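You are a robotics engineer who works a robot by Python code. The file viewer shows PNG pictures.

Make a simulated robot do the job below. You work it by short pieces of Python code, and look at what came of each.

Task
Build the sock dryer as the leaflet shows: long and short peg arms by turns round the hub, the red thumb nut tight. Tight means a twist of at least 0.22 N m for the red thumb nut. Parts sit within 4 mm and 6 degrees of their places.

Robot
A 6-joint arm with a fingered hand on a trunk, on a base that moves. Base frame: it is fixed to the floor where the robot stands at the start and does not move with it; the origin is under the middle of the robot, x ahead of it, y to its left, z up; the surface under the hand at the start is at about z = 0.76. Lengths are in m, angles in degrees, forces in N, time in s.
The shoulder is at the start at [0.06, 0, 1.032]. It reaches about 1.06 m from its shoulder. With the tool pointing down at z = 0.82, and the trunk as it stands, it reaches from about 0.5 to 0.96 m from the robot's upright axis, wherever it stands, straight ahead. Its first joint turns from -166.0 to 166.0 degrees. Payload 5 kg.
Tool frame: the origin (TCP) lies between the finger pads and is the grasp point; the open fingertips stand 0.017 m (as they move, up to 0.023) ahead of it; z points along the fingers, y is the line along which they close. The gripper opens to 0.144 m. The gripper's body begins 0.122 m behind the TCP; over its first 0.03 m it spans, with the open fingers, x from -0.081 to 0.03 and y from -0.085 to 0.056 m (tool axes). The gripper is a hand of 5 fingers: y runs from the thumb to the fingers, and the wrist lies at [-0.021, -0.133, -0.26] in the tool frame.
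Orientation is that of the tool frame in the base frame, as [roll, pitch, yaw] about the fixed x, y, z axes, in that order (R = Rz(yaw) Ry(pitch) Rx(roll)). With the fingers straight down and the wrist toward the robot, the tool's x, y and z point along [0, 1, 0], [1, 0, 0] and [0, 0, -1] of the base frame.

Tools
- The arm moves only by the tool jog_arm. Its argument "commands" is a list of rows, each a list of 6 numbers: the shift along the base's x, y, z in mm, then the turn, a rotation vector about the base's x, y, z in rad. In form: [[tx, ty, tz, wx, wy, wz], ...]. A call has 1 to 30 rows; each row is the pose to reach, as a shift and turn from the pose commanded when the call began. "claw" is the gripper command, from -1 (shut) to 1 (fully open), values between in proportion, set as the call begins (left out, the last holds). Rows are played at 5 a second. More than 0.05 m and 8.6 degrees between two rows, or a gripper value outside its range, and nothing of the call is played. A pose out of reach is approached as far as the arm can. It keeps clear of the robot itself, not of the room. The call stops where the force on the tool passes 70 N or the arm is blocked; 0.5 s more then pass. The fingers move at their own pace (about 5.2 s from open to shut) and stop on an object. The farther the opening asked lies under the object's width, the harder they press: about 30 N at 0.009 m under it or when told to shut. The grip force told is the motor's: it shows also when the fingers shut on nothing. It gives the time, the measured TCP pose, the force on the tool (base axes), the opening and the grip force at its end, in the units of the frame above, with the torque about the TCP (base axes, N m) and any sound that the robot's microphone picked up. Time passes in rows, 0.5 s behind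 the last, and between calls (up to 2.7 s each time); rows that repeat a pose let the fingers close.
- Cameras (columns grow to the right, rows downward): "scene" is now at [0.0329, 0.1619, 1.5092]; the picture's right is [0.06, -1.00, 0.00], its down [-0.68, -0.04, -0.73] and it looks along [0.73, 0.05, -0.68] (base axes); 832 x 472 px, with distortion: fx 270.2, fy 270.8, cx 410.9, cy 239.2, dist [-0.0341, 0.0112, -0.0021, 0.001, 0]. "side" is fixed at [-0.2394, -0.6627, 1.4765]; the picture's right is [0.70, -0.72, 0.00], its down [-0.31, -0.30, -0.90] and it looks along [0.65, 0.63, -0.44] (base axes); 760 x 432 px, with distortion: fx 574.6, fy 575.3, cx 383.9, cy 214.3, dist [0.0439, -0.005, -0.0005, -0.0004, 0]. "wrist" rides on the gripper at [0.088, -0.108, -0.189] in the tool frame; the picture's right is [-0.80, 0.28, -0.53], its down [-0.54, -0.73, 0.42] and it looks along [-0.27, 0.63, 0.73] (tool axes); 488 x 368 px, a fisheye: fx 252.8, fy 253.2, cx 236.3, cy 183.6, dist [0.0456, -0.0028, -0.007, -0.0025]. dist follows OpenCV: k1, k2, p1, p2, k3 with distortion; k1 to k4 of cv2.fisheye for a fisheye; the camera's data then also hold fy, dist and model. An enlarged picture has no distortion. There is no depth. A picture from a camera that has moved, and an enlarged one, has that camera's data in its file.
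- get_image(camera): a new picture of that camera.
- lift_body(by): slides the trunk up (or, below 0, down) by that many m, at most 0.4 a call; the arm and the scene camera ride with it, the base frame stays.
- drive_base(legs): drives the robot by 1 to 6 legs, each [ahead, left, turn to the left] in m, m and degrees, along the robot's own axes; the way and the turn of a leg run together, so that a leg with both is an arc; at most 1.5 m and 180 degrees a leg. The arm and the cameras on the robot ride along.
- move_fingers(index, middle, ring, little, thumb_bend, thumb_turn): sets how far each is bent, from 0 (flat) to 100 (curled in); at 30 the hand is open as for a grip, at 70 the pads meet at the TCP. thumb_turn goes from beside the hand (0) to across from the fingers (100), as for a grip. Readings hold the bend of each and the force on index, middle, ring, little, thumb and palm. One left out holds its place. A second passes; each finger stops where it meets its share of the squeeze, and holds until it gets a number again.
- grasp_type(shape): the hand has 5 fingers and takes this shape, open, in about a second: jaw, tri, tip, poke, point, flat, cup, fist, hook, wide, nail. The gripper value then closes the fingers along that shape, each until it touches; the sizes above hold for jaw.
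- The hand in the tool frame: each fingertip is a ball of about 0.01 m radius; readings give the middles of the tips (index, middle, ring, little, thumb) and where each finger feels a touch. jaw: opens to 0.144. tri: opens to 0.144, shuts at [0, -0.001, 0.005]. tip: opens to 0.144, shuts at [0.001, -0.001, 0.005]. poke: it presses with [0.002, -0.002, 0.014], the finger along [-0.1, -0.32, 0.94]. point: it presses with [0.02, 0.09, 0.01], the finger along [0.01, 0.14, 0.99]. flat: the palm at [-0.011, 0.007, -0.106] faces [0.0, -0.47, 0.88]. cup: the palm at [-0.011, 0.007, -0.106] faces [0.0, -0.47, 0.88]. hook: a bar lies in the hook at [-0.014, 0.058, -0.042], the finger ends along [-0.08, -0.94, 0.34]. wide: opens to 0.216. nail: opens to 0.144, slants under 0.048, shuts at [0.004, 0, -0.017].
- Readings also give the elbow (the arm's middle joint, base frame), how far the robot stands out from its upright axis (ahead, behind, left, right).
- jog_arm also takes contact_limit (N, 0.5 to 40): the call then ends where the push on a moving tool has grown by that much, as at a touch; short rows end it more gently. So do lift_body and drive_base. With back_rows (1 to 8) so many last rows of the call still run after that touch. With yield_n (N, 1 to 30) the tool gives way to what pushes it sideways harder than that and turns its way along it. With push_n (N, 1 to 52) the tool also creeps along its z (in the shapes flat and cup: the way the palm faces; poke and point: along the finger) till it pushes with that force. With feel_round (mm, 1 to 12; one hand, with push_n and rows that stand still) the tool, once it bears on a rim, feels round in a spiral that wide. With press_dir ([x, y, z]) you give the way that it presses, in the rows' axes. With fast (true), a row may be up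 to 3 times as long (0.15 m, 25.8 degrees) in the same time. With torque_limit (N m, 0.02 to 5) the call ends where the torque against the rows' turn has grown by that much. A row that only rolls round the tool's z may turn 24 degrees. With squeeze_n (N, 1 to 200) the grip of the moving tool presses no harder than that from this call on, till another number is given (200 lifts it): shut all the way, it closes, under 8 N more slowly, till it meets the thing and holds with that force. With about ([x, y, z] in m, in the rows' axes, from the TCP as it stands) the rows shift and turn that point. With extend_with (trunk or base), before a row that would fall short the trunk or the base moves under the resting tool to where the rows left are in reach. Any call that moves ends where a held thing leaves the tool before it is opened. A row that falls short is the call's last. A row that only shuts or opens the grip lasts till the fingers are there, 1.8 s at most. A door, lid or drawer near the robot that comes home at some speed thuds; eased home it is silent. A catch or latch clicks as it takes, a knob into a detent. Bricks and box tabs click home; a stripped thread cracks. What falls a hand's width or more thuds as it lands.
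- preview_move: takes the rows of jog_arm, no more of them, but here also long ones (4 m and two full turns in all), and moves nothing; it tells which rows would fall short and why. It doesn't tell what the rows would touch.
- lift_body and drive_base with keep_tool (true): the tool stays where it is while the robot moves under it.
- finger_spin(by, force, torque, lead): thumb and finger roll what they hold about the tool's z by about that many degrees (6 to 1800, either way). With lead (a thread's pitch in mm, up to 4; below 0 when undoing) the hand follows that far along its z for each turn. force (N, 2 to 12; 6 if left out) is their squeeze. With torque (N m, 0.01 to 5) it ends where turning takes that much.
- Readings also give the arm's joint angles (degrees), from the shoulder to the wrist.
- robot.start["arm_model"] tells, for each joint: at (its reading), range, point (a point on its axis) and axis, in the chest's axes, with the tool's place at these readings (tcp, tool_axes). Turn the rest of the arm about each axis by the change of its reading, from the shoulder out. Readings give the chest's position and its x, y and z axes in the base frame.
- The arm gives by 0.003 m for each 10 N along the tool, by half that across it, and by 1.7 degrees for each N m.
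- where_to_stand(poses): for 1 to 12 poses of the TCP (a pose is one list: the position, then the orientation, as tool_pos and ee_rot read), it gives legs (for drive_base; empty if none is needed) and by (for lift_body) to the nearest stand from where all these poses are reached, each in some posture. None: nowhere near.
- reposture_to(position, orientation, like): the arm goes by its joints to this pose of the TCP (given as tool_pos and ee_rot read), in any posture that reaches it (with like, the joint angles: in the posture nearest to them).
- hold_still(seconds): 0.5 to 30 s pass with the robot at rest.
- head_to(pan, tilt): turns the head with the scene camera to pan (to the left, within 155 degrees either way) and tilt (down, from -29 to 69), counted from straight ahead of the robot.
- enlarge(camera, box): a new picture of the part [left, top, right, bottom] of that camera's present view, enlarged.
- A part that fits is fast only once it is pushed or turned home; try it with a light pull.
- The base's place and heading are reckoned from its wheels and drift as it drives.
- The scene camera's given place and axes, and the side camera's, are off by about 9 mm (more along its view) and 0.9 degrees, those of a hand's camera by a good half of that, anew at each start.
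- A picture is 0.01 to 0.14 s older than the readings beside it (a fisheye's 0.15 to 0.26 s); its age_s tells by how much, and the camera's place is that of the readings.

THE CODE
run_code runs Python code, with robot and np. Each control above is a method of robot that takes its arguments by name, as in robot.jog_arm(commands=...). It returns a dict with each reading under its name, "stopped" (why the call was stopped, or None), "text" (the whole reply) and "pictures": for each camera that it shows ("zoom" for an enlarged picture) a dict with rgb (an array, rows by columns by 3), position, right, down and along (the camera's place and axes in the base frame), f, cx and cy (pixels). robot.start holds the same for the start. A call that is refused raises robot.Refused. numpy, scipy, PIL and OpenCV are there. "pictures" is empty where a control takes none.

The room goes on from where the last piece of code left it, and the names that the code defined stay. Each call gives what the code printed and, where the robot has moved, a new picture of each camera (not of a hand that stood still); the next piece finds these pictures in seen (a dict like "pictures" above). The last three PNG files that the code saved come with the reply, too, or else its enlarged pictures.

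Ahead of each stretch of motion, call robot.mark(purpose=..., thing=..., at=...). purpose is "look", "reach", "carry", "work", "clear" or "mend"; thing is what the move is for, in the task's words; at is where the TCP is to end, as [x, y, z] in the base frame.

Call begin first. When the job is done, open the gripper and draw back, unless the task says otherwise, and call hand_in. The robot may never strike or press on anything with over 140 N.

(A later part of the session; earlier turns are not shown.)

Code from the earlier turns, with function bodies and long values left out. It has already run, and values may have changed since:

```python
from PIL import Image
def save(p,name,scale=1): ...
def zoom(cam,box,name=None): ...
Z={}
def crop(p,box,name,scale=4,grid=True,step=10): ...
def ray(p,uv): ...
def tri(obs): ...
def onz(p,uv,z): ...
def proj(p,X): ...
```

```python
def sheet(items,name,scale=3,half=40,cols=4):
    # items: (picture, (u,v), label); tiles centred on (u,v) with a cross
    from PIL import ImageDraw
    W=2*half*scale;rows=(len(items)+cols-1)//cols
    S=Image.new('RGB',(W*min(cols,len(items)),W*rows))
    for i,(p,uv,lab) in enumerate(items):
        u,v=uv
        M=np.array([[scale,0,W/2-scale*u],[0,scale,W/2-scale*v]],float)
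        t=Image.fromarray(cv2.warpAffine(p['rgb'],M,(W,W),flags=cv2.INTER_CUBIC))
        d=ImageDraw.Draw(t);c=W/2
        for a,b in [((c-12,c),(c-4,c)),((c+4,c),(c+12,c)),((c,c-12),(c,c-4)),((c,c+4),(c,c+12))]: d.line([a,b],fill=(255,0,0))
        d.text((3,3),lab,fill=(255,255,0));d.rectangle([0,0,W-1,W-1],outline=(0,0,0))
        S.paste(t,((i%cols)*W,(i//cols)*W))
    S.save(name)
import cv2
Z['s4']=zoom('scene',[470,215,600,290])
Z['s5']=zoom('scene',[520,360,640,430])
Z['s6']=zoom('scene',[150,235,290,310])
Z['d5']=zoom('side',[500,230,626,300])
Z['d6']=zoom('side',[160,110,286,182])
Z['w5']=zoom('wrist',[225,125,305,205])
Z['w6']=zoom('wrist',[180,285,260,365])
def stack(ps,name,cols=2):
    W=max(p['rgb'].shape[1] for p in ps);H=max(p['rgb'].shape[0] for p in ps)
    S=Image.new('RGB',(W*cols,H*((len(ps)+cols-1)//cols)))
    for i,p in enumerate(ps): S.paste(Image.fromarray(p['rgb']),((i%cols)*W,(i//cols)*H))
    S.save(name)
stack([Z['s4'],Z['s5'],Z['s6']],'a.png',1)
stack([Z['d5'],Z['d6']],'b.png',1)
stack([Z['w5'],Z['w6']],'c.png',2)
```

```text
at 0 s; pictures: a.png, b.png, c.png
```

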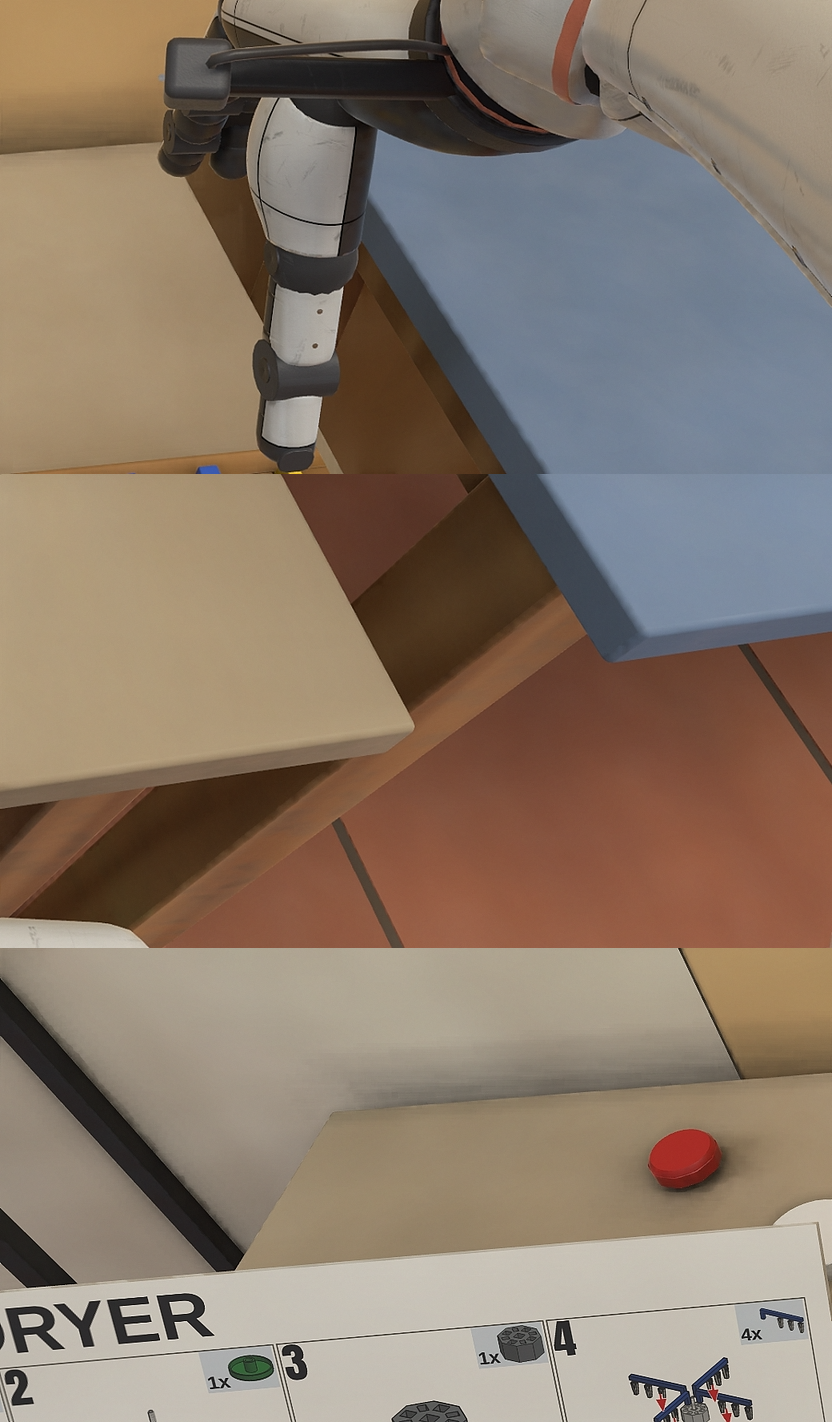

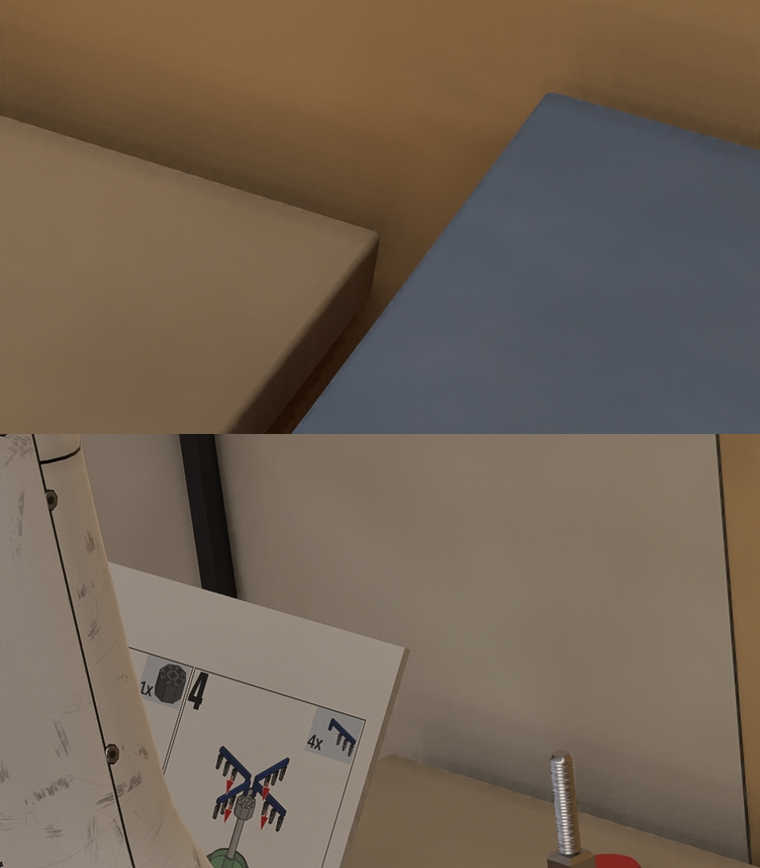

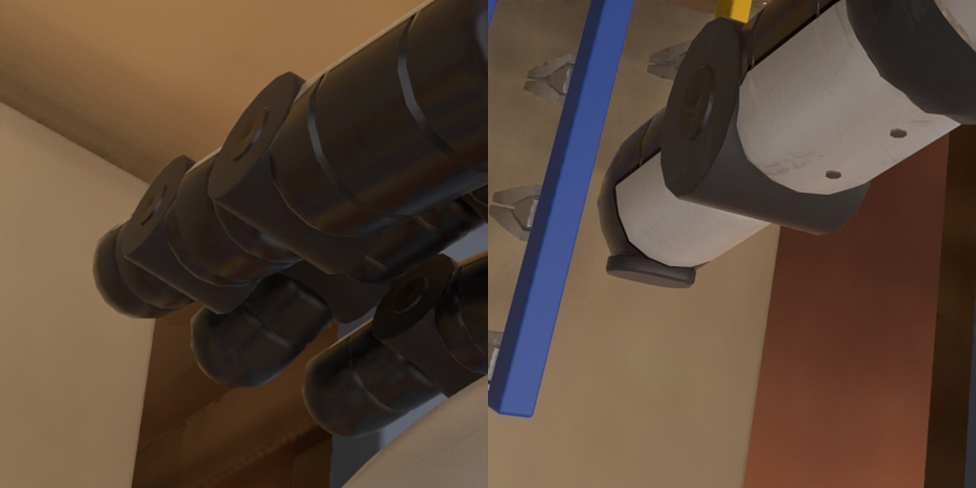

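```python
from scipy.spatial.transform import Rotation as Rot
from scipy.optimize import least_squares
CAM={'s':'scene','d':'side','w':'wrist'}
for k,p in Z.items(): p['cam']=CAM[k[0]]
corr={c:np.zeros(6) for c in CAM.values()}
def campose(p,cr=None):
    cr=(cr or corr)[p['cam']]
    if '_R' not in p:
        R=np.stack([p['right'],p['down'],p['along']],1);U,_,Vt=np.linalg.svd(R);p['_R']=U@Vt
    R=p['_R']
    return np.array(p['position'])+R@cr[3:],R@Rot.from_rotvec(cr[:3]).as_matrix()
def ray(p,uv):
    o,R=campose(p);d=R@np.array([(uv[0]-p['cx'])/p['f'],(uv[1]-p['cy'])/p['f'],1]);return o,d/np.linalg.norm(d)
def proj(p,X,cr=None):
    o,R=campose(p,cr);Y=(np.asarray(X,float)-o)@R
    return np.stack([p['cx']+p['f']*Y[...,0]/Y[...,2],p['cy']+p['f']*Y[...,1]/Y[...,2]],-1)
def zoom(cam,box,name=None):
    r=robot.enlarge(camera=cam,box=[int(round(b)) for b in box]); p=r['pictures']['zoom'];p['cam']=cam
    if name: save(p,name)
    return p
OBS=[]
def add(k,org,sc,d,sig=0.7):
    for n,(X,Y) in d.items():
        OBS.append((n,Z[k] if isinstance(k,str) else k,np.array([org[0]+(X+0.5)/sc-0.5,org[1]+(Y+0.5)/sc-0.5]),sig))
add('s3',(30,70),3,dict(r1=(322,131),t1=(466,936),r2=(561,107),t2=(671,604),r3=(797,85),t3=(927,576),r4=(1030,62),kfl=(169,114),knl=(199,304),bnl=(191,497)))
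add('s3',(400,40),3,dict(t4=(164,934),r5=(152,127),t5=(322,611),r6=(381,106),t6=(685,875),r7=(608,84),t7=(943,845),t8=(1057,533),knr=(998,200)))
add('d3',(20,20),3,dict(r1=(548,56),t1=(70,412),r2=(725,120),t2=(424,354),r3=(906,184),t3=(611,427),r4=(1094,253),t4=(637,646),kfl=(498,43),knl=(376,127)))
add('d3',(340,110),3,dict(r5=(328,51),t5=(44,309),r6=(530,125),t6=(93,550),r7=(739,200),t7=(314,640),r8=(954,277),t8=(695,567),knr=(1018,454),kfr=(1119,345),bnr=(992,743)))
add('w3',(0,0),1,dict(r1=(140,66),r2=(255,105),t2=(102,331),r3=(357,140),t3=(234,358),r4=(449,171),t5=(454,404),kfl=(105,25),knl=(32,103)),1.0)
add('w4',(0,0),1,dict(r4=(118,12),r5=(203,40),t5=(123,251),r6=(280,66),t6=(175,408),r7=(351,90),t7=(270,420),r8=(417,112),kfr=(446,101)),1.0)
add('s1',(640,160),6,dict(h0=(419,303),hx=(387,155),hxr=(540,171),hr=(622,264),hnr=(587,383),hn=(450,457),hnl=(295,440),hl=(213,344),hxl=(254,225)))
add('d1',(520,290),6,dict(h0=(474,235),hx=(601,131),hl=(251,182),hn=(345,341),hr=(699,290),hxl=(409,125),hxr=(723,199),hnr=(543,348),hnl=(225,271)))
add('w1',(0,0),1,dict(h0=(164,236),hx=(189,212),hl=(106,213),hn=(137,261),hr=(219,257)),1.0)
add('s4',(0,0),1,dict(dot1=(319.5,311.5),dot2=(315,346)),1.0)
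add('d4',(0,0),1,dict(dot1=(219,215.5),dot2=(212.5,253)),1.0)
add('w6',(0,0),1,dict(dot1=(410.5,133),dot2=(345.5,174.5)),3.0)
add('s6',(0,0),1,dict(lf=(817,277),lf4=(804,350)),1.5)
add('d6',(0,0),1,dict(lf=(404,214),lf4=(365,286)),1.5)
add('s1',(0,0),1,dict(post=(524.2,314.2),tray=(454,167.5)),1.0)
add('d1',(0,0),1,dict(post=(100.5,18),tray=(412,199)),1.0)
add('d4',(0,0),1,dict(f0=(440,242),f1=(486,260),f2=(534,264),f3=(580,224),f4=(210,376)),4.0)
add('w5',(0,0),1,dict(f0=(138,272),f1=(238,341),f2=(347,391)),8.0)
st=robot.start
def Rof(r): return Rot.from_euler('xyz',r['ee_rot'],degrees=True).as_matrix()
KNOWN={f'f{i}':(np.array(st['tool_pos'])+Rof(st)@np.array(st['fingertips'][i]),0.001) for i in range(5)}
SAMEZ=[['r1','r2','r3','r4','r5','r6','r7','r8'],['kfl','knl','knr','kfr'],['h0','hx','hl','hn','hr','hxl','hxr','hnr','hnl'],['bnl','bnr']]
VERT=[('knl','bnl'),('knr','bnr')]
EXTRA=[]
P={}
def BA(verbose=True):
    global corr
    names=sorted({o[0] for o in OBS});ix={n:i for i,n in enumerate(names)}
    for n in names:
        if n not in P:
            ob=[(o[1],o[2]) for o in OBS if o[0]==n]
            P[n]=KNOWN[n][0] if n in KNOWN else (tri(ob)[0] if len({id(a) for a,b in ob})>1 else onz(*ob[0],0.78))
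    cams=list(corr)
    groups={}
    for o in OBS: groups.setdefault(id(o[1]),[]).append(o)
    G=[(g[0][1],np.array([ix[o[0]] for o in g]),np.array([o[2] for o in g]),np.array([o[3] for o in g])) for g in groups.values()]
    def res(x):
        cr={c:x[6*i:6*i+6] for i,c in enumerate(cams)};X=x[18:].reshape(-1,3);r=[]
        for p,ii,uv,sg in G: r.append(((proj(p,X[ii],cr)-uv)/sg[:,None]).ravel())
        for c in cams:
            k=0.55 if c=='wrist' else 1
            r.append(cr[c]/(k*np.array([0.01,0.01,0.01,0.005,0.005,0.008])))
        for n,(v,s) in KNOWN.items():
            if n in ix: r.append((X[ix[n]]-v)/s)
        for g in SAMEZ:
            z=np.array([X[ix[n],2] for n in g]);r.append((z-z.mean())/0.0002)
        for a,b in VERT: r.append((X[ix[a],:2]-X[ix[b],:2])/0.0002)
        for e in EXTRA: r.append(np.atleast_1d(e(lambda n:X[ix[n]])))
        return np.concatenate(r)
    x0=np.concatenate([corr[c] for c in cams]+[P[n] for n in names])
    s=least_squares(res,x0,x_scale=0.001,loss='soft_l1',f_scale=2)
    cov=np.linalg.inv(s.jac.T@s.jac);sd=np.sqrt(np.diag(cov))
    for i,c in enumerate(cams): corr[c]=s.x[6*i:6*i+6];print(c,np.degrees(corr[c][:3]).round(2),(corr[c][3:]*1000).round(1),'sd',np.degrees(sd[6*i:6*i+3]).round(2),(sd[6*i+3:6*i+6]*1000).round(1))
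    for n in names: P[n]=s.x[18+3*ix[n]:21+3*ix[n]]
    print('cost',s.cost,len(s.fun),len(x0))
    if verbose:
        for n in names:
            if verbose is True or n in verbose: print(n,P[n],(sd[18+3*ix[n]:21+3*ix[n]]*1000).round(1),[(o[1]['cam'][:2],*(proj(o[1],P[n])-o[2]).round(1).tolist()) for o in OBS if o[0]==n])
BA()
```

```text
scene [0.43 0.94 0.37] [ 4.   0.9 -6.1] sd [0.17 0.18 0.15] [2.7 2.4 4.2]
side [-0.6   0.08 -0.23] [ 0.9  3.  -2. ] sd [0.15 0.17 0.14] [3.2 3.1 5.9]
wrist [-0.61 -0.04  0.02] [1.2 0.5 0.4] sd [0.19 0.14 0.17] [1.  1.2 1.7]
cost 13.587485719288512 266 144
bnl [0.4847 0.1601 0.7614] [1.7 1.7 1.9] [('sc', 0.2, -0.2)]
bnr [ 0.5417 -0.1773  0.7614] [1.4 1.  1.8] [('si', -0.4, 0.1)]
dot1 [ 0.4572 -0.0782  1.0531] [1.3 0.9 1.1] [('sc', -0.2, 0.1), ('si', -0.0, 0.1), ('wr', 0.9, 0.1)]
dot2 [ 0.4527 -0.0793  1.0391] [1.3 0.9 1.1] [('sc', -0.2, 0.0), ('si', -0.2, 0.2), ('wr', 1.3, -0.0)]
f0 [ 0.6127 -0.0718  0.9863] [0.9 0.8 0.9] [('si', -1.2, 1.6), ('wr', 0.4, 2.1)]
f1 [ 0.6144 -0.0965  0.9857] [0.9 0.9 0.9] [('si', 2.0, 1.1), ('wr', 1.2, -0.8)]
f2 [ 0.6147 -0.1198  0.9916] [0.9 0.9 0.9] [('si', 1.0, 1.2), ('wr', 2.5, 0.0)]
f3 [ 0.6127 -0.1414  1.0181] [1.  0.9 0.9] [('si', 1.4, 0.9)]
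f4 [ 0.4494 -0.0815  0.9894] [0.9 1.  0.9] [('si', -3.0, -3.4)]
h0 [0.6445 0.3277 0.7921] [2.2 2.7 1.9] [('sc', -0.0, 0.1), ('si', 0.0, 0.1), ('wr', 0.0, -0.1)]
hl [0.6383 0.3474 0.7921] [2.2 2.8 1.9] [('sc', -0.1, -0.2), ('si', 0.0, -0.1), ('wr', -0.1, 0.6)]
hn [0.6249 0.3215 0.7921] [2.1 2.7 1.9] [('sc', -0.1, -0.1), ('si', -0.2, 0.1), ('wr', 0.2, 0.1)]
hnl [0.6263 0.3371 0.7921] [2.2 2.8 1.9] [('sc', -0.0, -0.1), ('si', -0.0, 0.1)]
hnr [0.6351 0.3095 0.7921] [2.1 2.6 1.9] [('sc', -0.0, -0.1), ('si', -0.0, 0.1)]
hr [0.6506 0.3081 0.7921] [2.1 2.6 1.9] [('sc', 0.1, 0.1), ('si', 0.0, -0.1), ('wr', -0.1, -0.1)]
hx [0.664  0.3341 0.7921] [2.2 2.8 1.9] [('sc', 0.1, -0.1), ('si', -0.1, -0.0), ('wr', -0.0, 0.0)]
hxl [0.654  0.3459 0.7921] [2.2 2.8 1.9] [('sc', 0.1, -0.0), ('si', -0.1, -0.1)]
hxr [0.6627 0.3183 0.7921] [2.2 2.7 1.9] [('sc', 0.1, -0.1), ('si', -0.1, 0.0)]
kfl [0.5235 0.1665 0.8222] [1.6 1.7 1.5] [('sc', -0.1, -0.2), ('si', 0.5, 0.3), ('wr', -0.6, 0.2)]
kfr [ 0.5802 -0.171   0.8221] [1.4 1.  1.5] [('si', 0.2, -0.2), ('wr', -0.5, 0.4)]
knl [0.4847 0.1601 0.8222] [1.6 1.7 1.5] [('sc', -0.4, -0.1), ('si', 0.3, -0.1), ('wr', -0.2, 0.6)]
knr [ 0.5416 -0.1773  0.8222] [1.4 1.  1.5] [('sc', -0.1, -0.1), ('si', 0.4, 0.0)]
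lf [0.4062 0.4559 1.0253] [2.6 3.4 1.5] [('sc', -0.0, 0.0), ('si', 0.0, -0.0)]
lf4 [0.3899 0.463  0.9987] [2.6 3.4 1.5] [('sc', 0.2, -0.4), ('si', -0.4, 0.2)]
post [0.3945 0.3371 1.0186] [2.2 2.6 1.3] [('sc', -0.1, 0.3), ('si', 0.3, -0.2)]
r1 [0.5118 0.1399 0.8352] [1.6 1.6 1.5] [('sc', -0.4, 0.1), ('si', 0.0, -0.2), ('wr', 0.4, 0.5)]
r2 [0.5189 0.0983 0.8351] [1.5 1.4 1.5] [('sc', -0.1, 0.2), ('si', -0.1, -0.3), ('wr', 0.3, 0.0)]
r3 [0.5256 0.057  0.8352] [1.4 1.2 1.5] [('sc', -0.0, 0.1), ('si', -0.1, 0.2), ('wr', 0.3, -0.4)]
r4 [0.5326 0.0157 0.8351] [1.4 1.1 1.5] [('sc', 0.2, 0.2), ('si', -0.2, -0.2), ('wr', 0.5, -0.4), ('wr', -0.2, 0.0)]
r5 [ 0.5399 -0.0254  0.8352] [1.3 1.  1.5] [('sc', -0.3, 0.3), ('si', 0.2, 0.1), ('wr', 0.3, -0.1)]
r6 [ 0.5467 -0.0667  0.8351] [1.3 0.9 1.5] [('sc', -0.2, 0.1), ('si', -0.1, -0.2), ('wr', 0.8, 0.2)]
r7 [ 0.5536 -0.108   0.8351] [1.3 0.9 1.5] [('sc', -0.1, 0.1), ('si', -0.2, -0.1), ('wr', 0.8, 0.1)]
r8 [ 0.5605 -0.1491  0.8352] [1.4 1.  1.5] [('si', 0.1, 0.1), ('wr', -0.2, -0.0)]
t1 [0.3707 0.1158 0.8298] [1.8 1.5 1.6] [('sc', 0.1, -0.3), ('si', -0.3, 0.2)]
t2 [0.4265 0.0827 0.8315] [1.6 1.4 1.5] [('sc', 0.1, 0.2), ('si', 0.3, -0.1), ('wr', -0.3, -0.3)]
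t3 [0.4335 0.0414 0.8316] [1.5 1.2 1.5] [('sc', 0.2, 0.2), ('si', 0.2, -0.0), ('wr', -0.3, -0.3)]
t4 [ 0.3911 -0.0084  0.8304] [1.6 1.1 1.6] [('sc', 0.0, -0.1), ('si', -0.1, 0.1)]
t5 [ 0.447  -0.0413  0.8324] [1.4 1.  1.5] [('sc', 0.4, 0.1), ('si', 0.1, -0.0), ('wr', -0.1, 0.1), ('wr', -0.7, -0.7)]
t6 [ 0.405  -0.091   0.8301] [1.5 1.  1.5] [('sc', 0.4, -0.1), ('si', 0.1, 0.0), ('wr', -0.8, -0.3)]
t7 [ 0.4119 -0.1322  0.8304] [1.5 1.  1.5] [('sc', 0.1, -0.0), ('si', -0.2, 0.0), ('wr', 0.1, -0.2)]
t8 [ 0.4681 -0.1648  0.8316] [1.4 1.  1.5] [('sc', 0.1, -0.2), ('si', -0.1, 0.1)]
tray [0.6593 0.484  0.8048] [2.8 3.8 2.2] [('sc', -0.0, 0.1), ('si', 0.1, -0.1)]
at 0 s; pictures: none, as the robot has not moved
```

```python
crop(Z['d1'],(70,5,230,275),'a.png',4)
crop(Z['s1'],(40,150,300,330),'b.png',4)
crop(Z['d1'],(275,170,555,345),'c.png',4)
```

```text
at 0 s; pictures: a.png, b.png, c.png
```

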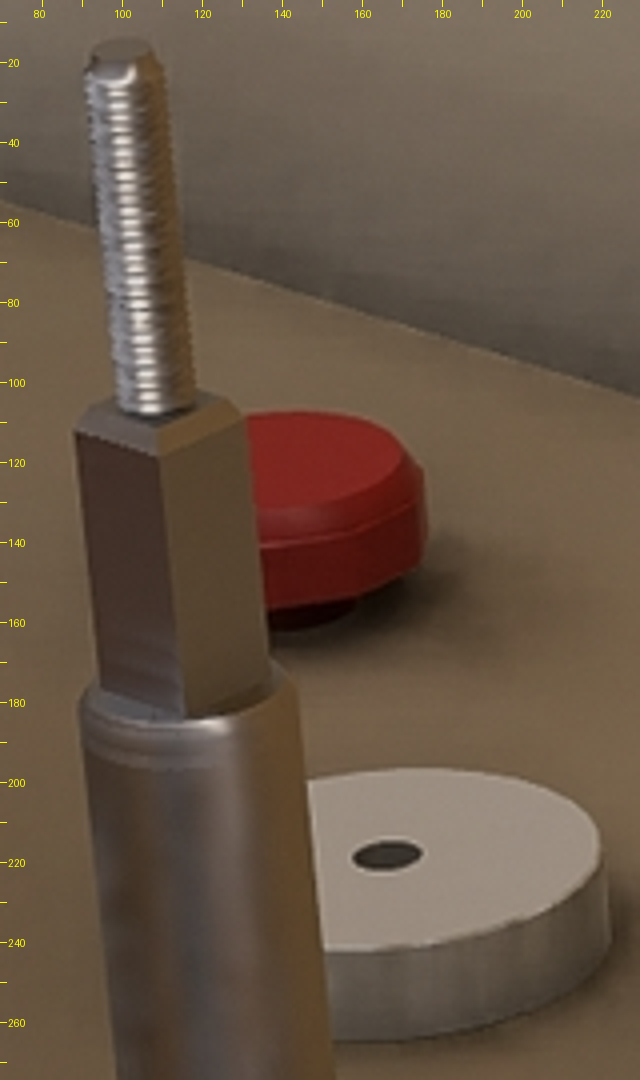

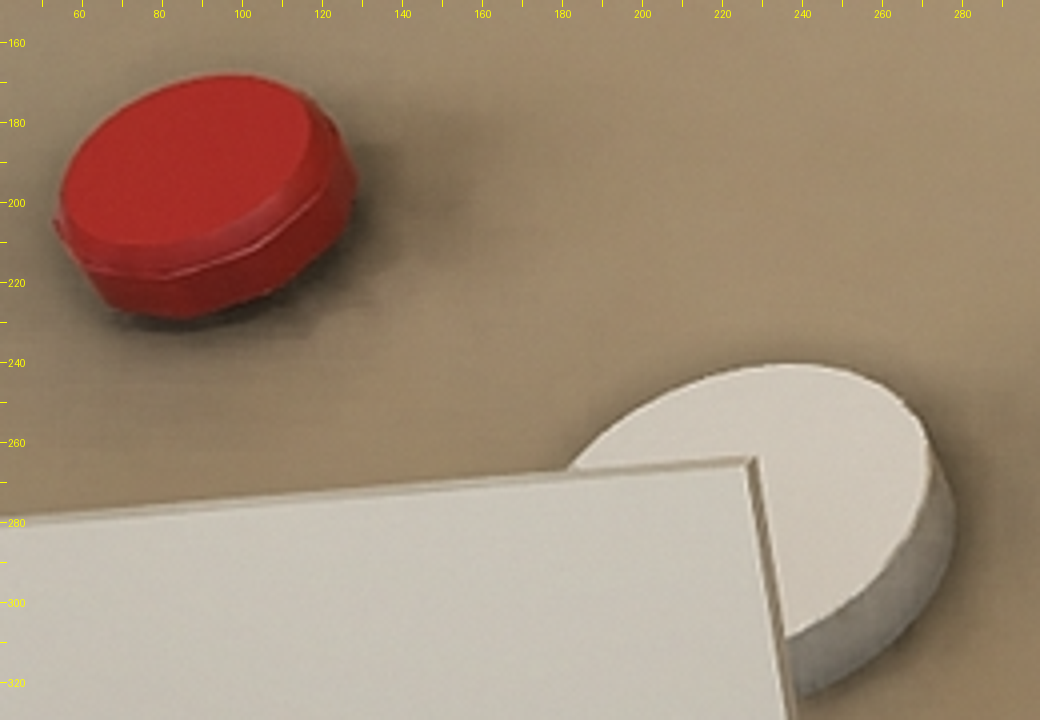

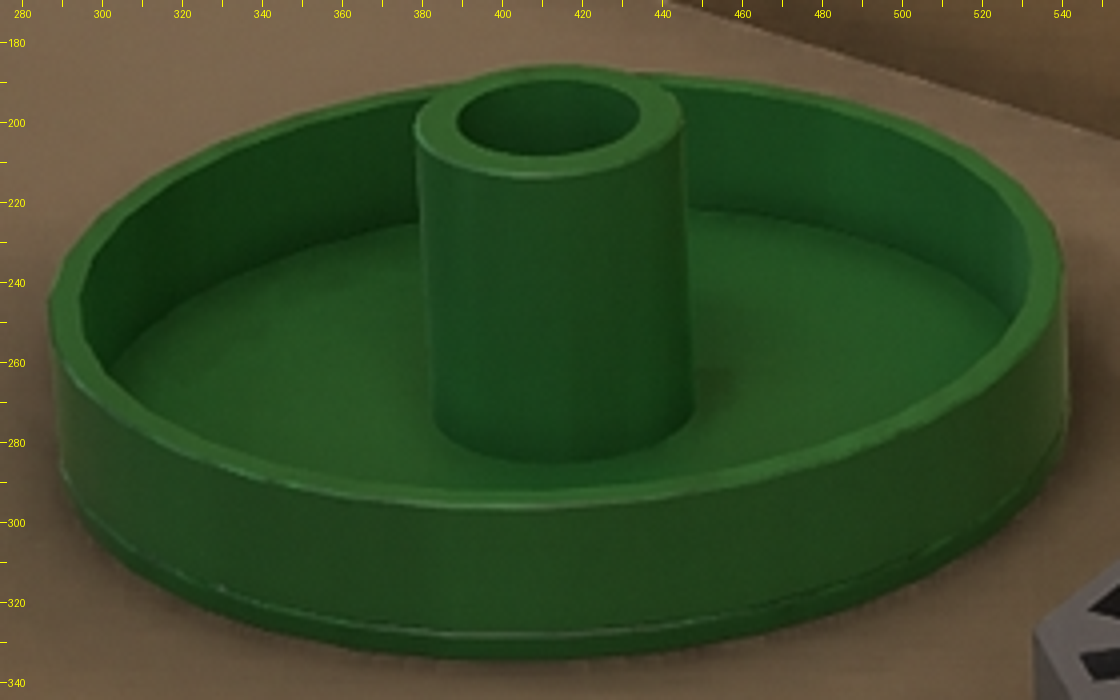

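```python
def uc(org,sc,pts): 
    a=np.array(pts,float);return np.array(org)+(a+0.5)/sc-0.5
def fitcircle(obs,z0,fixz=False):
    def res(x):
        z=z0 if fixz else x[3]
        return [np.linalg.norm(onz(p,uv,z)[:2]-x[:2])-x[2] for p,L in obs for uv in L]
    pts=np.array([onz(p,uv,z0)[:2] for p,L in obs for uv in L])
    s=least_squares(res,[*pts.mean(0),0.02,z0],x_scale=0.001);x=s.x
    return np.array([x[0],x[1],z0 if fixz else x[3]]),round(x[2]*2000,1),round(np.abs(s.fun).max()*1000,2)
def onplane(p,uv,X0,n):
    o,d=ray(p,uv);return o+d*((np.array(X0)-o)@n)/(d@n)
def zat(p,uv,xy):
    o,d=ray(p,uv);t=((np.array(xy[:2])-o[:2])@d[:2])/(d[:2]@d[:2]);X=o+t*d;return X
print('washer',fitcircle([(Z['d1'],uc((70,5),4,[(310,781),(420,768),(520,780),(590,820),(601,850),(560,900),(450,940),(330,949)])),(Z['s1'],uc((40,150),4,[(568,467),(660,396),(790,364),(880,384),(929,460),(890,560),(790,634)]))],0.773))
print(' hole',[onz(Z['d1'],u,0.773) for u in uc((70,5),4,[(388,856),(352,858),(423,853)])])
print('nut',fitcircle([(Z['d1'],uc((70,5),4,[(250,415),(300,411),(370,422),(403,455),(370,492),(300,506),(260,508)])),(Z['s1'],uc((40,150),4,[(60,195),(100,125),(170,84),(235,74),(295,95),(311,135),(270,200),(200,236),(130,245),(80,230)]))],0.785))
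print('tray rim',fitcircle([(Z['d1'],uc((275,170),4,[(48,305),(100,215),(250,128),(400,88),(700,78),(900,118),(1030,205),(1063,275),(1000,372),(800,472),(530,507),(250,467),(100,395)])),(Z['s1'],[(352.5,212),(380,157),(480,118.5),(550,137),(572,185),(520,255),(440,276.5),(375,257)])],0.785))
print('tray hole',fitcircle([(Z['d1'],uc((275,170),4,[(457,122),(550,79),(641,113),(545,156)]))],0.8048,True),fitcircle([(Z['d1'],uc((275,170),4,[(414,125),(555,63),(686,115),(540,177)]))],0.8048,True))
print('base',fitcircle([(Z['s2'],[(259,315),(300,220),(430,157),(520,190),(553,270),(500,382),(385,433),(290,395)]),(Z['d2'],[(330,275),(400,267),(460,280),(494,315),(460,365),(350,394)])],0.775))
# post square
sq=[tri([(Z['s1'],uc((490,295),5,a)),(Z['d1'],uc((70,5),4,b))]) for a,b in [((180,478),(75,431)),((327,462),(160,455)),((341,341),(243,412))]]
print(sq)
a,b,c=[s[0] for s in sq];print(np.degrees(np.arctan2(*(c-b)[[1,0]])),np.degrees(np.arctan2(*(a-b)[[1,0]]))-90,np.linalg.norm(a-b),np.linalg.norm(c-b),(a+c)/2)
print('shoulder',zat(Z['d1'],uc((70,5),4,(187,700)),P['post']),zat(Z['d1'],uc((70,5),4,(78,712)),P['post']),zat(Z['d1'],uc((70,5),4,(299,695)),P['post']),'sq top',zat(Z['d1'],uc((70,5),4,(157,405)),P['post']))
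# leaflet
Z['s7']=zoom('scene',[85,275,315,415])
print('leaflet br',onz(Z['s7'],(772,382),0.762),'bl',onz(Z['s7'],(182,454),0.762),'tl',onz(Z['s7'],(54,72),1.025),'tr',onz(Z['s7'],(716,17),1.025),'foot',onz(Z['s7'],(807,161),0.763))
print('table',onz(Z['s5'],(413,252),0.761),onz(Z['s6'],(332,164),0.761),onz(Z['d5'],(378,233),0.761))
hs=[onz(Z['s1'],u,0.7921) for u in uc((640,160),6,[(346,269),(472,245),(492,338),(365,362)])];print('hub hole',[np.linalg.norm(hs[i]-hs[i-1]) for i in range(4)])
hs=[onz(Z['s1'],u,0.7921) for u in uc((640,160),6,[(387,427),(496,406),(513,486),(404,508)])];print('wide',[np.linalg.norm(hs[i]-hs[i-1]) for i in range(4)])
hs=[onz(Z['s1'],u,0.7921) for u in uc((640,160),6,[(298,389),(359,419),(292,492),(231,460)])];print('narrow',[np.linalg.norm(hs[i]-hs[i-1]) for i in range(4)])
hs=[onz(Z['s1'],u,0.7921) for u in uc((640,160),6,[(108,275),(141,452),(343,552),(590,502),(732,338),(693,165),(492,70),(255,116)])];print('oct',[np.linalg.norm(h-P['h0'])*2*np.cos(np.pi/8) for h in hs])
print('wL',np.linalg.norm(np.subtract(*[onz(Z['s3'],u,0.830) for u in uc((30,70),3,[(432,939),(500,933)])])),'wS',np.linalg.norm(np.subtract(*[onz(Z['s3'],u,0.8315) for u in uc((30,70),3,[(650,606),(694,602)])])))
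print('bar bottom',zat(Z['d3'],uc((340,110),3,(312,697)),P['t7']),zat(Z['d3'],uc((340,110),3,(693,622)),P['t8']),'peg bottom',zat(Z['d3'],uc((340,110),3,(330,890)),P['t7']+[0.006,0,0]),'rack split',zat(Z['d3'],uc((340,110),3,(1007,582)),P['knr']))
```

```text
washer (array([0.5942, 0.6102, 0.7735]), np.float64(55.9), np.float64(0.3))
 hole [array([0.5955, 0.6113, 0.773 ]), array([0.5918, 0.6142, 0.773 ]), array([0.5993, 0.6088, 0.773 ])]
nut (array([0.6511, 0.7149, 0.7811]), np.float64(35.2), np.float64(1.18))
tray rim (array([0.6582, 0.4828, 0.7825]), np.float64(129.1), np.float64(1.71))
tray hole (array([0.6592, 0.4841, 0.8048]), np.float64(23.4), np.float64(0.03)) (array([0.6589, 0.4835, 0.8048]), np.float64(34.5), np.float64(0.05))
base (array([0.3936, 0.3368, 0.777 ]), np.float64(179.0), np.float64(2.97))
[(array([0.3871, 0.3418, 0.9788]), [0.04, 0.04]), (array([0.3893, 0.3304, 0.9789]), [0.16, 0.16]), (array([0.4002, 0.3316, 0.9799]), [0.15, 0.15])]
6.555005072188312 10.697312396660791 0.011617931218679068 0.011009395544431607 [0.3937 0.3367 0.9793]
shoulder [0.3941 0.3374 0.9484] [0.3848 0.3431 0.9482] [0.4034 0.3313 0.9478] sq top [0.3941 0.3373 0.9808]
leaflet br [0.2592 0.434  0.762 ] bl [0.1908 0.8506 0.762 ] tl [0.34   0.8729 1.025 ] tr [0.4076 0.4554 1.025 ] foot [0.4472 0.4647 0.763 ]
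table [ 0.2746 -0.2676  0.761 ] [0.6884 0.9744 0.761 ] [ 0.8786 -0.1664  0.761 ]
hub hole [np.float64(0.012618284186228103), np.float64(0.012695053367283009), np.float64(0.012675395950278917), np.float64(0.012671427259385974)]
wide [np.float64(0.01066629557167945), np.float64(0.010809781457478896), np.float64(0.010563333008103255), np.float64(0.010741794918134906)]
narrow [np.float64(0.01063316798490965), np.float64(0.007537155909735304), np.float64(0.010803285616247885), np.float64(0.007640275395234434)]
oct [np.float64(0.058668926113339), np.float64(0.0585768184548447), np.float64(0.05922655808234867), np.float64(0.059397605640989844), np.float64(0.059059070766329574), np.float64(0.05856547975823592), np.float64(0.05857327649875242), np.float64(0.05865960273609537)]
wL 0.01039442533426934 wS 0.0071335323087264625
bar bottom [ 0.412  -0.1323  0.8191] [ 0.4684 -0.1651  0.8207] peg bottom [ 0.4182 -0.1327  0.7766] rack split [ 0.5417 -0.1773  0.7957]
at 0 s; pictures: 026_zoom.png
```

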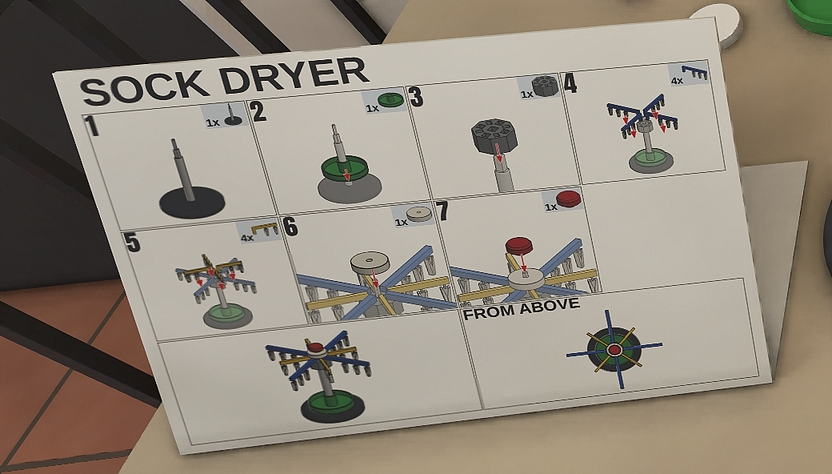

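```python
AM=robot.start['arm_model'];q0=np.array(AM['at']);JP=np.array(AM['point']);JA=np.array(AM['axis']);RNG=np.array(AM['range']);ACT=[0,1,3,4,5,6]
for i in ACT: JA[i]/=np.linalg.norm(JA[i])
T0=np.array(AM['tcp']);R0=np.array(AM['tool_axes']).T
CH=np.array([0.0,0.0,1.0308])
def rod(a,t):
    K=np.array([[0,-a[2],a[1]],[a[2],0,-a[0]],[-a[1],a[0],0]]);return np.eye(3)+np.sin(t)*K+(1-np.cos(t))*K@K
def fk(q,ch=None):
    ch=CH if ch is None else ch
    R=np.eye(3);t=np.zeros(3);pts=[];axs=[]
    for i in ACT:
        pts.append(R@JP[i]+t+ch);axs.append(R@JA[i])
        Ri=rod(JA[i],np.radians(q[i]-q0[i]));t=t+R@(JP[i]-Ri@JP[i]);R=R@Ri
    return R@T0+t+ch,R@R0,np.array(pts),np.array(axs)
def ik(p,R,q,ch=None,it=60):
    q=np.array(q,float)
    for _ in range(it):
        x,Rr,pts,axs=fk(q,ch);e=np.concatenate([p-x,0.3*Rot.from_matrix(R@Rr.T).as_rotvec()])
        if np.linalg.norm(e)<2e-4: return q,True
        J=np.vstack([np.cross(axs,x-pts).T,0.3*axs.T])
        d=J.T@np.linalg.solve(J@J.T+1e-4*np.eye(6),e);d*=min(1,0.4/np.abs(d).max())
        q[ACT]+=np.degrees(d);q=np.clip(q,RNG[:,0],RNG[:,1])
    return q,False
RD=np.array([[0,1,0],[1,0,0],[0,0,-1.]]).T
def Rt(psi,tilt=0,lean=0):
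    # psi heading of tool y; tilt>0 lowers the little-finger side; lean about tool x
    return Rot.from_euler('z',psi,degrees=True).as_matrix()@RD@Rot.from_euler('y',tilt,degrees=True).as_matrix()@Rot.from_euler('x',lean,degrees=True).as_matrix()
print(Rt(0,35).T@[0,0,1])
rng=np.random.default_rng(0)
def allik(p,R,ch=None,n=14):
    S=[]
    for k in range(n):
        q=q0.copy();q[0]=-np.degrees(np.arctan2(p[1],p[0]));q[4:]=rng.uniform(-160,160,3)
        q,ok=ik(np.array(p),R,q,ch)
        if ok and not any(np.abs(q-s).max()<3 for s in S): S.append(q)
    return sorted(S,key=lambda s:-s[5])
for nm,p,psis in [('stand',[0.394,0.337,0.99],range(-120,241,30)),('rack1',[0.48,0.135,0.835],[-80.5,99.5]),('rack8',[0.53,-0.155,0.835],[-80.5,99.5])]:
    for psi in psis: print(nm,psi,[s[ACT].round().astype(int).tolist() for s in allik(p,Rt(psi))])
```

```text
[ 0.5736  0.     -0.8192]
stand -120 [[-50, 27, 79, -62, 143, 114], [-50, 27, 79, -130, -143, 46]]
stand -90 [[-56, 21, 88, -66, 128, 102], [-56, 21, 88, -154, -128, 13]]
stand -60 [[-61, 12, 100, -66, 108, 93]]
stand -30 [[-62, 1, 113, -64, 85, 82]]
stand 0 [[-57, -9, 123, -57, 60, 64], [-57, -9, 123, 155, -60, -84]]
stand 30 [[-48, -14, 129, -30, 37, 22]]
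stand 60 [[-36, -12, 126, 16, 39, -51], [-36, -12, 126, -144, -39, 149]]
stand 90 [[-30, -3, 118, 24, 62, -99], [-30, -3, 118, -122, -62, 114]]
stand 120 [[-29, 8, 105, 14, 86, -130], [-29, 8, 105, -116, -86, 100]]
stand 150 [[-32, 18, 93, -3, 108, -159], [-32, 18, 93, -113, -108, 91]]
stand 180 [[-37, 25, 82, -24, 129, 170], [-37, 25, 82, -112, -129, 83]]
stand 210 [[-44, 29, 77, -47, 143, 138], [-44, 29, 77, -115, -143, 70]]
stand 240 [[-50, 27, 79, -62, 143, 114], [-50, 27, 79, -130, -143, 46]]
rack1 -80.5 [[-35, 17, 118, -59, 80, 113]]
rack1 99.5 [[-1, 18, 117, 24, 71, -145], [-1, 18, 117, -117, -71, 74]]
rack8 -80.5 [[4, 13, 124, -67, 56, 100], [4, 13, 124, 142, -56, -50]]
rack8 99.5 [[29, 34, 92, -1, 97, -169], [29, 34, 92, -122, -97, 70]]
at 0 s; pictures: none, as the robot has not moved
```

```python
robot.mark(purpose='reach',thing='green tray',at=[0.659,0.484,0.80])
r=robot.grasp_type(shape='tip');print(r['text'])
LAST=r
a=zoom('side',[370,110,560,245],'a.png')
b=zoom('scene',[470,200,600,295],'b.png')
for psi in [0,20,40]:
  for p in [[0.659,0.484,0.797],[0.394,0.337,1.07],[0.394,0.337,0.812],[0.361,0.303,0.812]]:
    print(psi,p,[s[ACT].round().astype(int).tolist() for s in allik(p,Rt(psi,35))])
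```

```text
t: 0.9
tool_pos: [0.5321, -0.0809, 0.9919]
ee_rot: [180.0, 0.0, 89.9]
force: [0.0, 0.8, -0.1]
ft_torque: [-0.02, 0.0, -0.04]
grip_width: 0.1401
grip_force: 0.1
shape: tip
bend: [32.0, 90.0, 94.0, 92.0, 31.0, 97.0]
finger forces: [0.0, 0.0, 0.1, 0.0, 0.1, 0.0]
fingertips: [[0.0009, 0.0761, 0.0061], [-0.0126, -0.0045, -0.0595], [-0.0356, -0.0098, -0.076], [-0.052, -0.0132, -0.0786], [-0.0001, -0.0828, 0.002]]
joint angles: [16.7, -12.2, 0.0, 126.5, 10.0, 36.3, -39.4]
elbow: [0.0245, 0.0114, 1.3877]
trunk travel left (down, up): [-0.441, 0.149]
robot x, y, heading: [0.0015, -0.0024, -0.0]
stands out: [0.622, 0.319, 0.319, 0.319]
chest position: [0.0009, 0.0001, 1.0308]
chest axes: [[1.0, 0.0, -0.0004], [0.0, 1.0, -0.0002], [0.0004, 0.0002, 1.0]]
head pan, tilt: [3.6, 42.8]
0 [0.659, 0.484, 0.797] [[-34, 40, 97, 159, 8, -116], [-34, 40, 97, -16, -8, 68]]
0 [0.394, 0.337, 1.07] [[-40, -29, 137, -13, 27, 50]]
0 [0.394, 0.337, 0.812] []
0 [0.361, 0.303, 0.812] []
20 [0.659, 0.484, 0.797] [[-28, 45, 89, 81, 25, -64], [-28, 45, 89, -86, -25, 128]]
20 [0.394, 0.337, 1.07] [[-27, -23, 132, 34, 39, -21]]
20 [0.394, 0.337, 0.812] [[-27, 10, 147, 122, 35, -116], [-27, 10, 147, -40, -35, 82]]
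20 [0.361, 0.303, 0.812] []
40 [0.659, 0.484, 0.797] [[-24, 54, 73, 54, 48, -65], [-24, 54, 73, -101, -48, 140]]
40 [0.394, 0.337, 1.07] [[-20, -12, 123, 38, 60, -53], [-20, -12, 123, -110, -60, 159]]
40 [0.394, 0.337, 0.812] [[-20, 16, 136, 84, 46, -105], [-20, 16, 136, -72, -46, 99]]
40 [0.361, 0.303, 0.812] [[-16, 12, 143, 82, 48, -110], [-16, 12, 143, -72, -48, 96]]
at 1 s; pictures: scene, wrist, side, a.png, b.png
```

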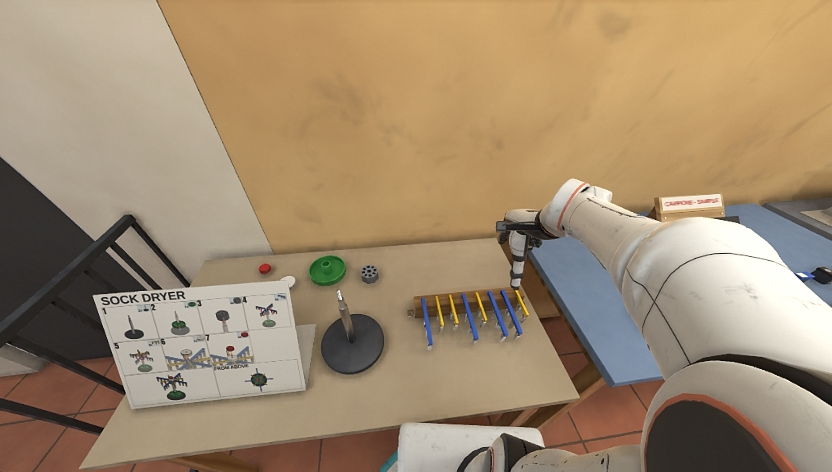

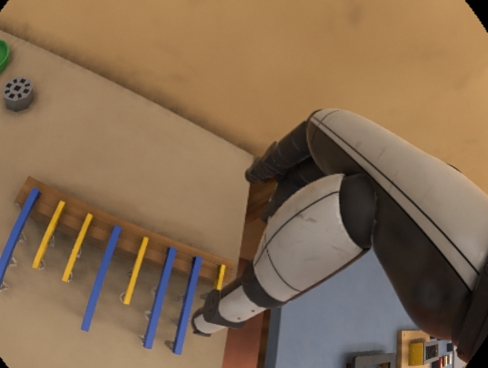

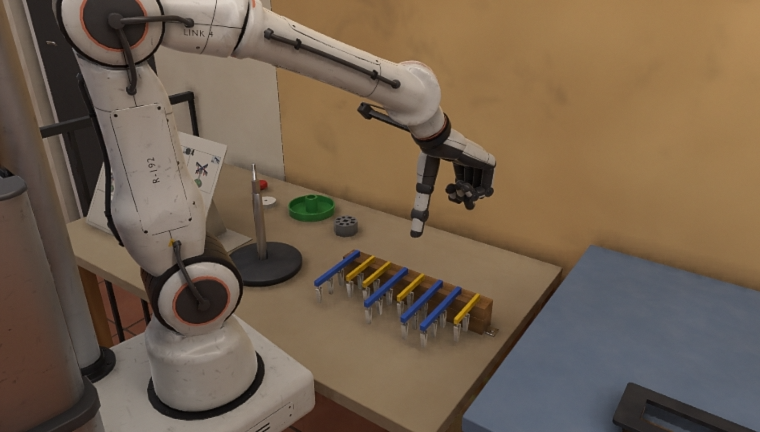

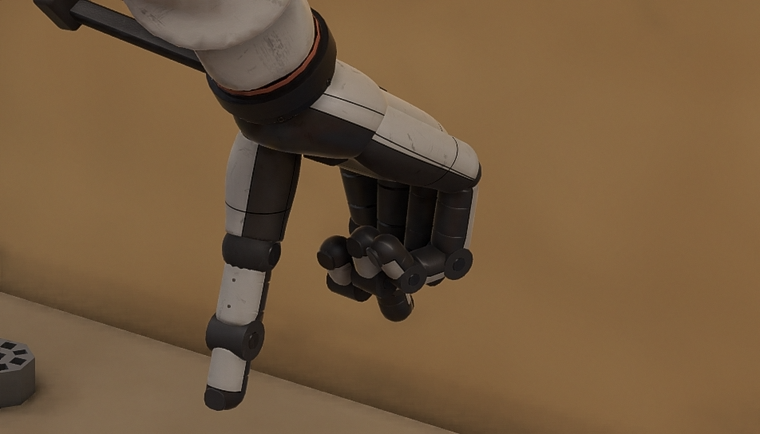

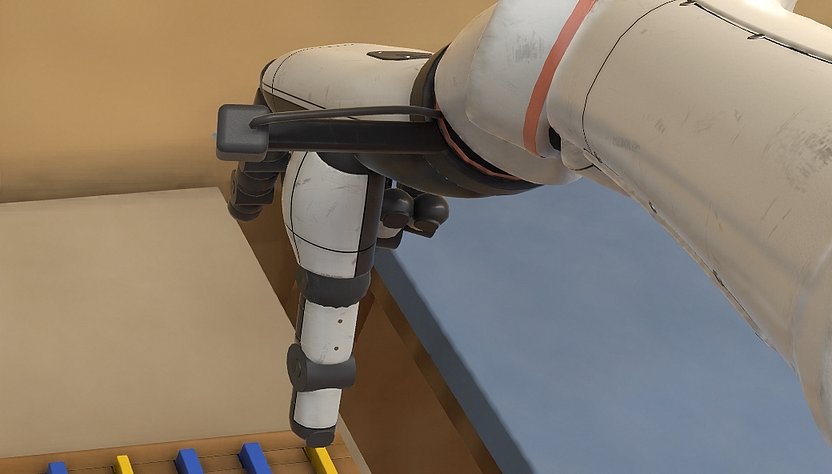

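```python
from scipy.interpolate import PchipInterpolator
TAB=9.5;U=np.array([np.cos(np.radians(TAB)),np.sin(np.radians(TAB)),0]);V=np.array([-U[1],U[0],0]);EZ=np.array([0,0,1.])
STAND=np.array([0.3941,0.3371,0])
def hd(a): return np.array([np.cos(np.radians(a)),np.sin(np.radians(a)),0])
def claw(w): return float(np.clip(w/0.144*2-1,-1,1))
def spheres(w=0.03):
    return np.array([[0.001,w/2+.01,.005,.011],[.004,w/2+.022,-.012,.013],[.006,.045+w/5,-.035,.015],[.01,.065,-.09,.022],[0,-w/2-.01,.004,.012],[0,-w*.4-.02,-.025,.015],[0,-.04-w/6,-.07,.018],[.005,-.05,-.11,.028],
     [-.016,.04,-.03,.014],[-.039,.04,-.038,.014],[-.061,.04,-.055,.014],[-.016,.01,-.035,.014],[-.039,.01,-.045,.014],[-.061,.01,-.058,.014],[-.06,.06,-.1,.023],[-.025,.06,-.1,.023],[-.05,0,-.13,.033],[0,0,-.13,.033],[-.021,-.05,-.155,.045],[-.021,-.1,-.215,.05],[-.021,-.133,-.26,.055],[.092,-.116,-.199,.03]])
LF0=np.array([0.2592,0.434,0.762]);LFa=np.array([0.4076,0.4554,1.025])-LF0;LFb=np.array([0.1908,0.8506,0.762])-LF0
def segd(X,a,b):
    t=np.clip((X-a)@(b-a)/((b-a)@(b-a)),0,1);return np.linalg.norm(X-a-t[:,None]*(b-a),axis=1)
PLACED=[]
def clear(p,R,q=None,w=0.03,held=None):
    S=spheres(w)
    if held is not None: S=np.vstack([S,held])
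    X=p+S[:,:3]@R.T;r=S[:,3]
    if q is not None:
        pts=fk(q)[2];A=np.array([pts[3]+(pts[4]-pts[3])*t for t in np.linspace(-.3,1,9)]);X=np.vstack([X,A]);r=np.r_[r,[.055]*9]
    d={}
    d['post']=(segd(X,STAND+.76*EZ,STAND+1.012*EZ)-r-.011).min()
    D=X-LF0;d['leaf']=(np.linalg.norm(D-np.clip(D@LFa/(LFa@LFa),0,1)[:,None]*LFa-np.clip(D@LFb/(LFb@LFb),0,1)[:,None]*LFb,axis=1)-r-.002).min()
    d['table']=(X[:,2]-r-.761).min()
    d['wall']=((np.array([0.8786,-0.1664,0])-X)@U-r).min()
    if PLACED: d['arms']=min((segd(X,STAND+.985*EZ,STAND+.985*EZ+L*hd(a))-r-.006).min() for a,L in PLACED)
    return d
def cur(): return np.array(LAST['tool_pos'],float),Rof(LAST)
def angles(R,near=0):
    # inverse of Rt
    a=Rot.from_matrix(RD.T@R).as_euler('ZYX',degrees=True);psi=-a[0];psi=near+(psi-near+180)%360-180
    return np.array([psi,a[1],a[2]])
PSI=0.0
def state():
    p,R=cur();return np.r_[p,angles(R,PSI)]
def plan(wps,v=0.04,wv=7.5,acc=3,vend=None,start=None):
    # wps rows: x,y,z,psi,tilt,lean ; smooth path with eased ends
    W=np.vstack([state() if start is None else start]+[np.r_[w,np.zeros(6-len(w))] for w in wps])
    def cost(D): return np.maximum(np.linalg.norm(D[:,:3],axis=1)/v,np.linalg.norm(D[:,3:],axis=1)/wv)
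    s=np.r_[0,np.cumsum(np.maximum(cost(np.diff(W,axis=0)),1e-6)**0.7)]
    D=PchipInterpolator(s,W)(np.linspace(0,s[-1],800));c=np.r_[0,np.cumsum(cost(np.diff(D,axis=0)))]
    L=c[-1];n=1
    while True:
        k=np.arange(n);sp=np.minimum(1,np.minimum((k+1)/acc,(n-k)/acc))
        if sp.sum()>=L: break
        n+=1
    cs=np.cumsum(sp)/sp.sum()*L
    return np.array([np.interp(cs,c,D[:,j]) for j in range(6)]).T
def rows_of(path,base=None):
    b=state() if base is None else base;Rb=Rt(*b[3:])
    return [[*((w[:3]-b[:3])*1000).round(2).tolist(),*Rot.from_matrix(Rt(*w[3:])@Rb.T).as_rotvec().round(5).tolist()] for w in path]
def check(path,w=0.03,held=None,q=None,prev=True):
    q=np.array(LAST['joint angles'] if q is None else q,float);m={};jump=0
    for i,s in enumerate(path):
        q2,ok=ik(s[:3],Rt(*s[3:]),q);jump=max(jump,np.abs(q2-q).max());q=q2
        if not ok: print('ik fail',i,q.round())
        for k,d in clear(s[:3],Rt(*s[3:]),q,w,held).items():
            if k not in m or d<m[k][0]/1000: m[k]=(round(float(d*1000)),i)
    print('rows',len(path),'clear',m,'qend',q.round(),'max joint step',round(jump,1))
    if prev: print(robot.preview_move(commands=rows_of(path if len(path)<=30 else path[np.linspace(0,len(path)-1,30).astype(int)]))['text'])
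    return q
def upd(r,show=True):
    global LAST,PSI,CH
    LAST=r;PSI=state()[3];CH=np.array([0,0,r['chest position'][2]])
    if show: print('t',r['t'],'stop',r['stopped'],'pose',state().round(4),'F',r['force'],'T',r['ft_torque'],'w',r['grip_width'],'gf',r['grip_force'],'ff',r['finger forces'],'q',r['joint angles'],*[f'{k}: {r[k]}' for k in r if k not in robot.start and k!='pictures'])
    return r
def go(path,w=None,show=True,**kw):
    b=state()
    if w is not None: kw['claw']=claw(w)
    for i in range(0,len(path),30):
        seg=path[i:i+30];r=robot.jog_arm(commands=rows_of(seg,b),**kw)
        global PSI
        if not r['stopped']: PSI=seg[-1][3]
        upd(r,show);b=seg[-1]
        if r['stopped']: break
    return r
PINCH=np.array([0.0005,-0.001,0.005])
TRAY=np.array([0.659,0.4837,0.796])
gT=TRAY-Rt(45,30)@PINCH
path=plan([[0.60,0.25,0.97,28,18],[*(gT+[0,0,0.05]),45,30]])
q=check(path,0.055)
for p in [[0.394,0.337,1.07],[0.394,0.337,0.9],[0.394,0.337,0.815],[0.361,0.303,0.815]]:
    q,ok=ik(np.array(p),Rt(45,30),q);print(ok,q.round(),clear(np.array(p),Rt(45,30),q,0.035))
```

```text
rows 18 clear {'post': (155, 13), 'leaf': (171, 16), 'table': (74, 17), 'wall': (-24, 17)} qend [-25.  50.   0.  69.  42.  52. -59.] max joint step 6.7
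every row is in reach
fingertips at the last pose, as now bent (base frame): [[0.713, 0.539, 0.846], [0.688, 0.45, 0.896], [0.704, 0.427, 0.899], [0.712, 0.413, 0.893], [0.602, 0.425, 0.848]]
True [-22. -11.   0. 120.  33.  62. -55.] {'post': np.float64(0.038173624931313974), 'leaf': np.float64(0.09204087833324262), 'table': np.float64(0.29353589838486227), 'wall': np.float64(0.2638127481258481)}
True [-22.   3.   0. 133.  60.  46. -82.] {'post': np.float64(0.004713682082918058), 'leaf': np.float64(0.09523239582512154), 'table': np.float64(0.12353589838486223), 'wall': np.float64(0.2638127481258481)}
True [ -22.   15.    0.  134.   78.   43. -103.] {'post': np.float64(0.004713682082918058), 'leaf': np.float64(0.12177051871180486), 'table': np.float64(0.038535898384862155), 'wall': np.float64(0.2638127481258481)}
True [ -18.   10.    0.  142.   77.   45. -107.] {'post': np.float64(-0.015351381466160254), 'leaf': np.float64(0.12499135599959449), 'table': np.float64(0.038535898384862155), 'wall': np.float64(0.3019717915758398)}
at 1 s; pictures: scene, wrist, side
```

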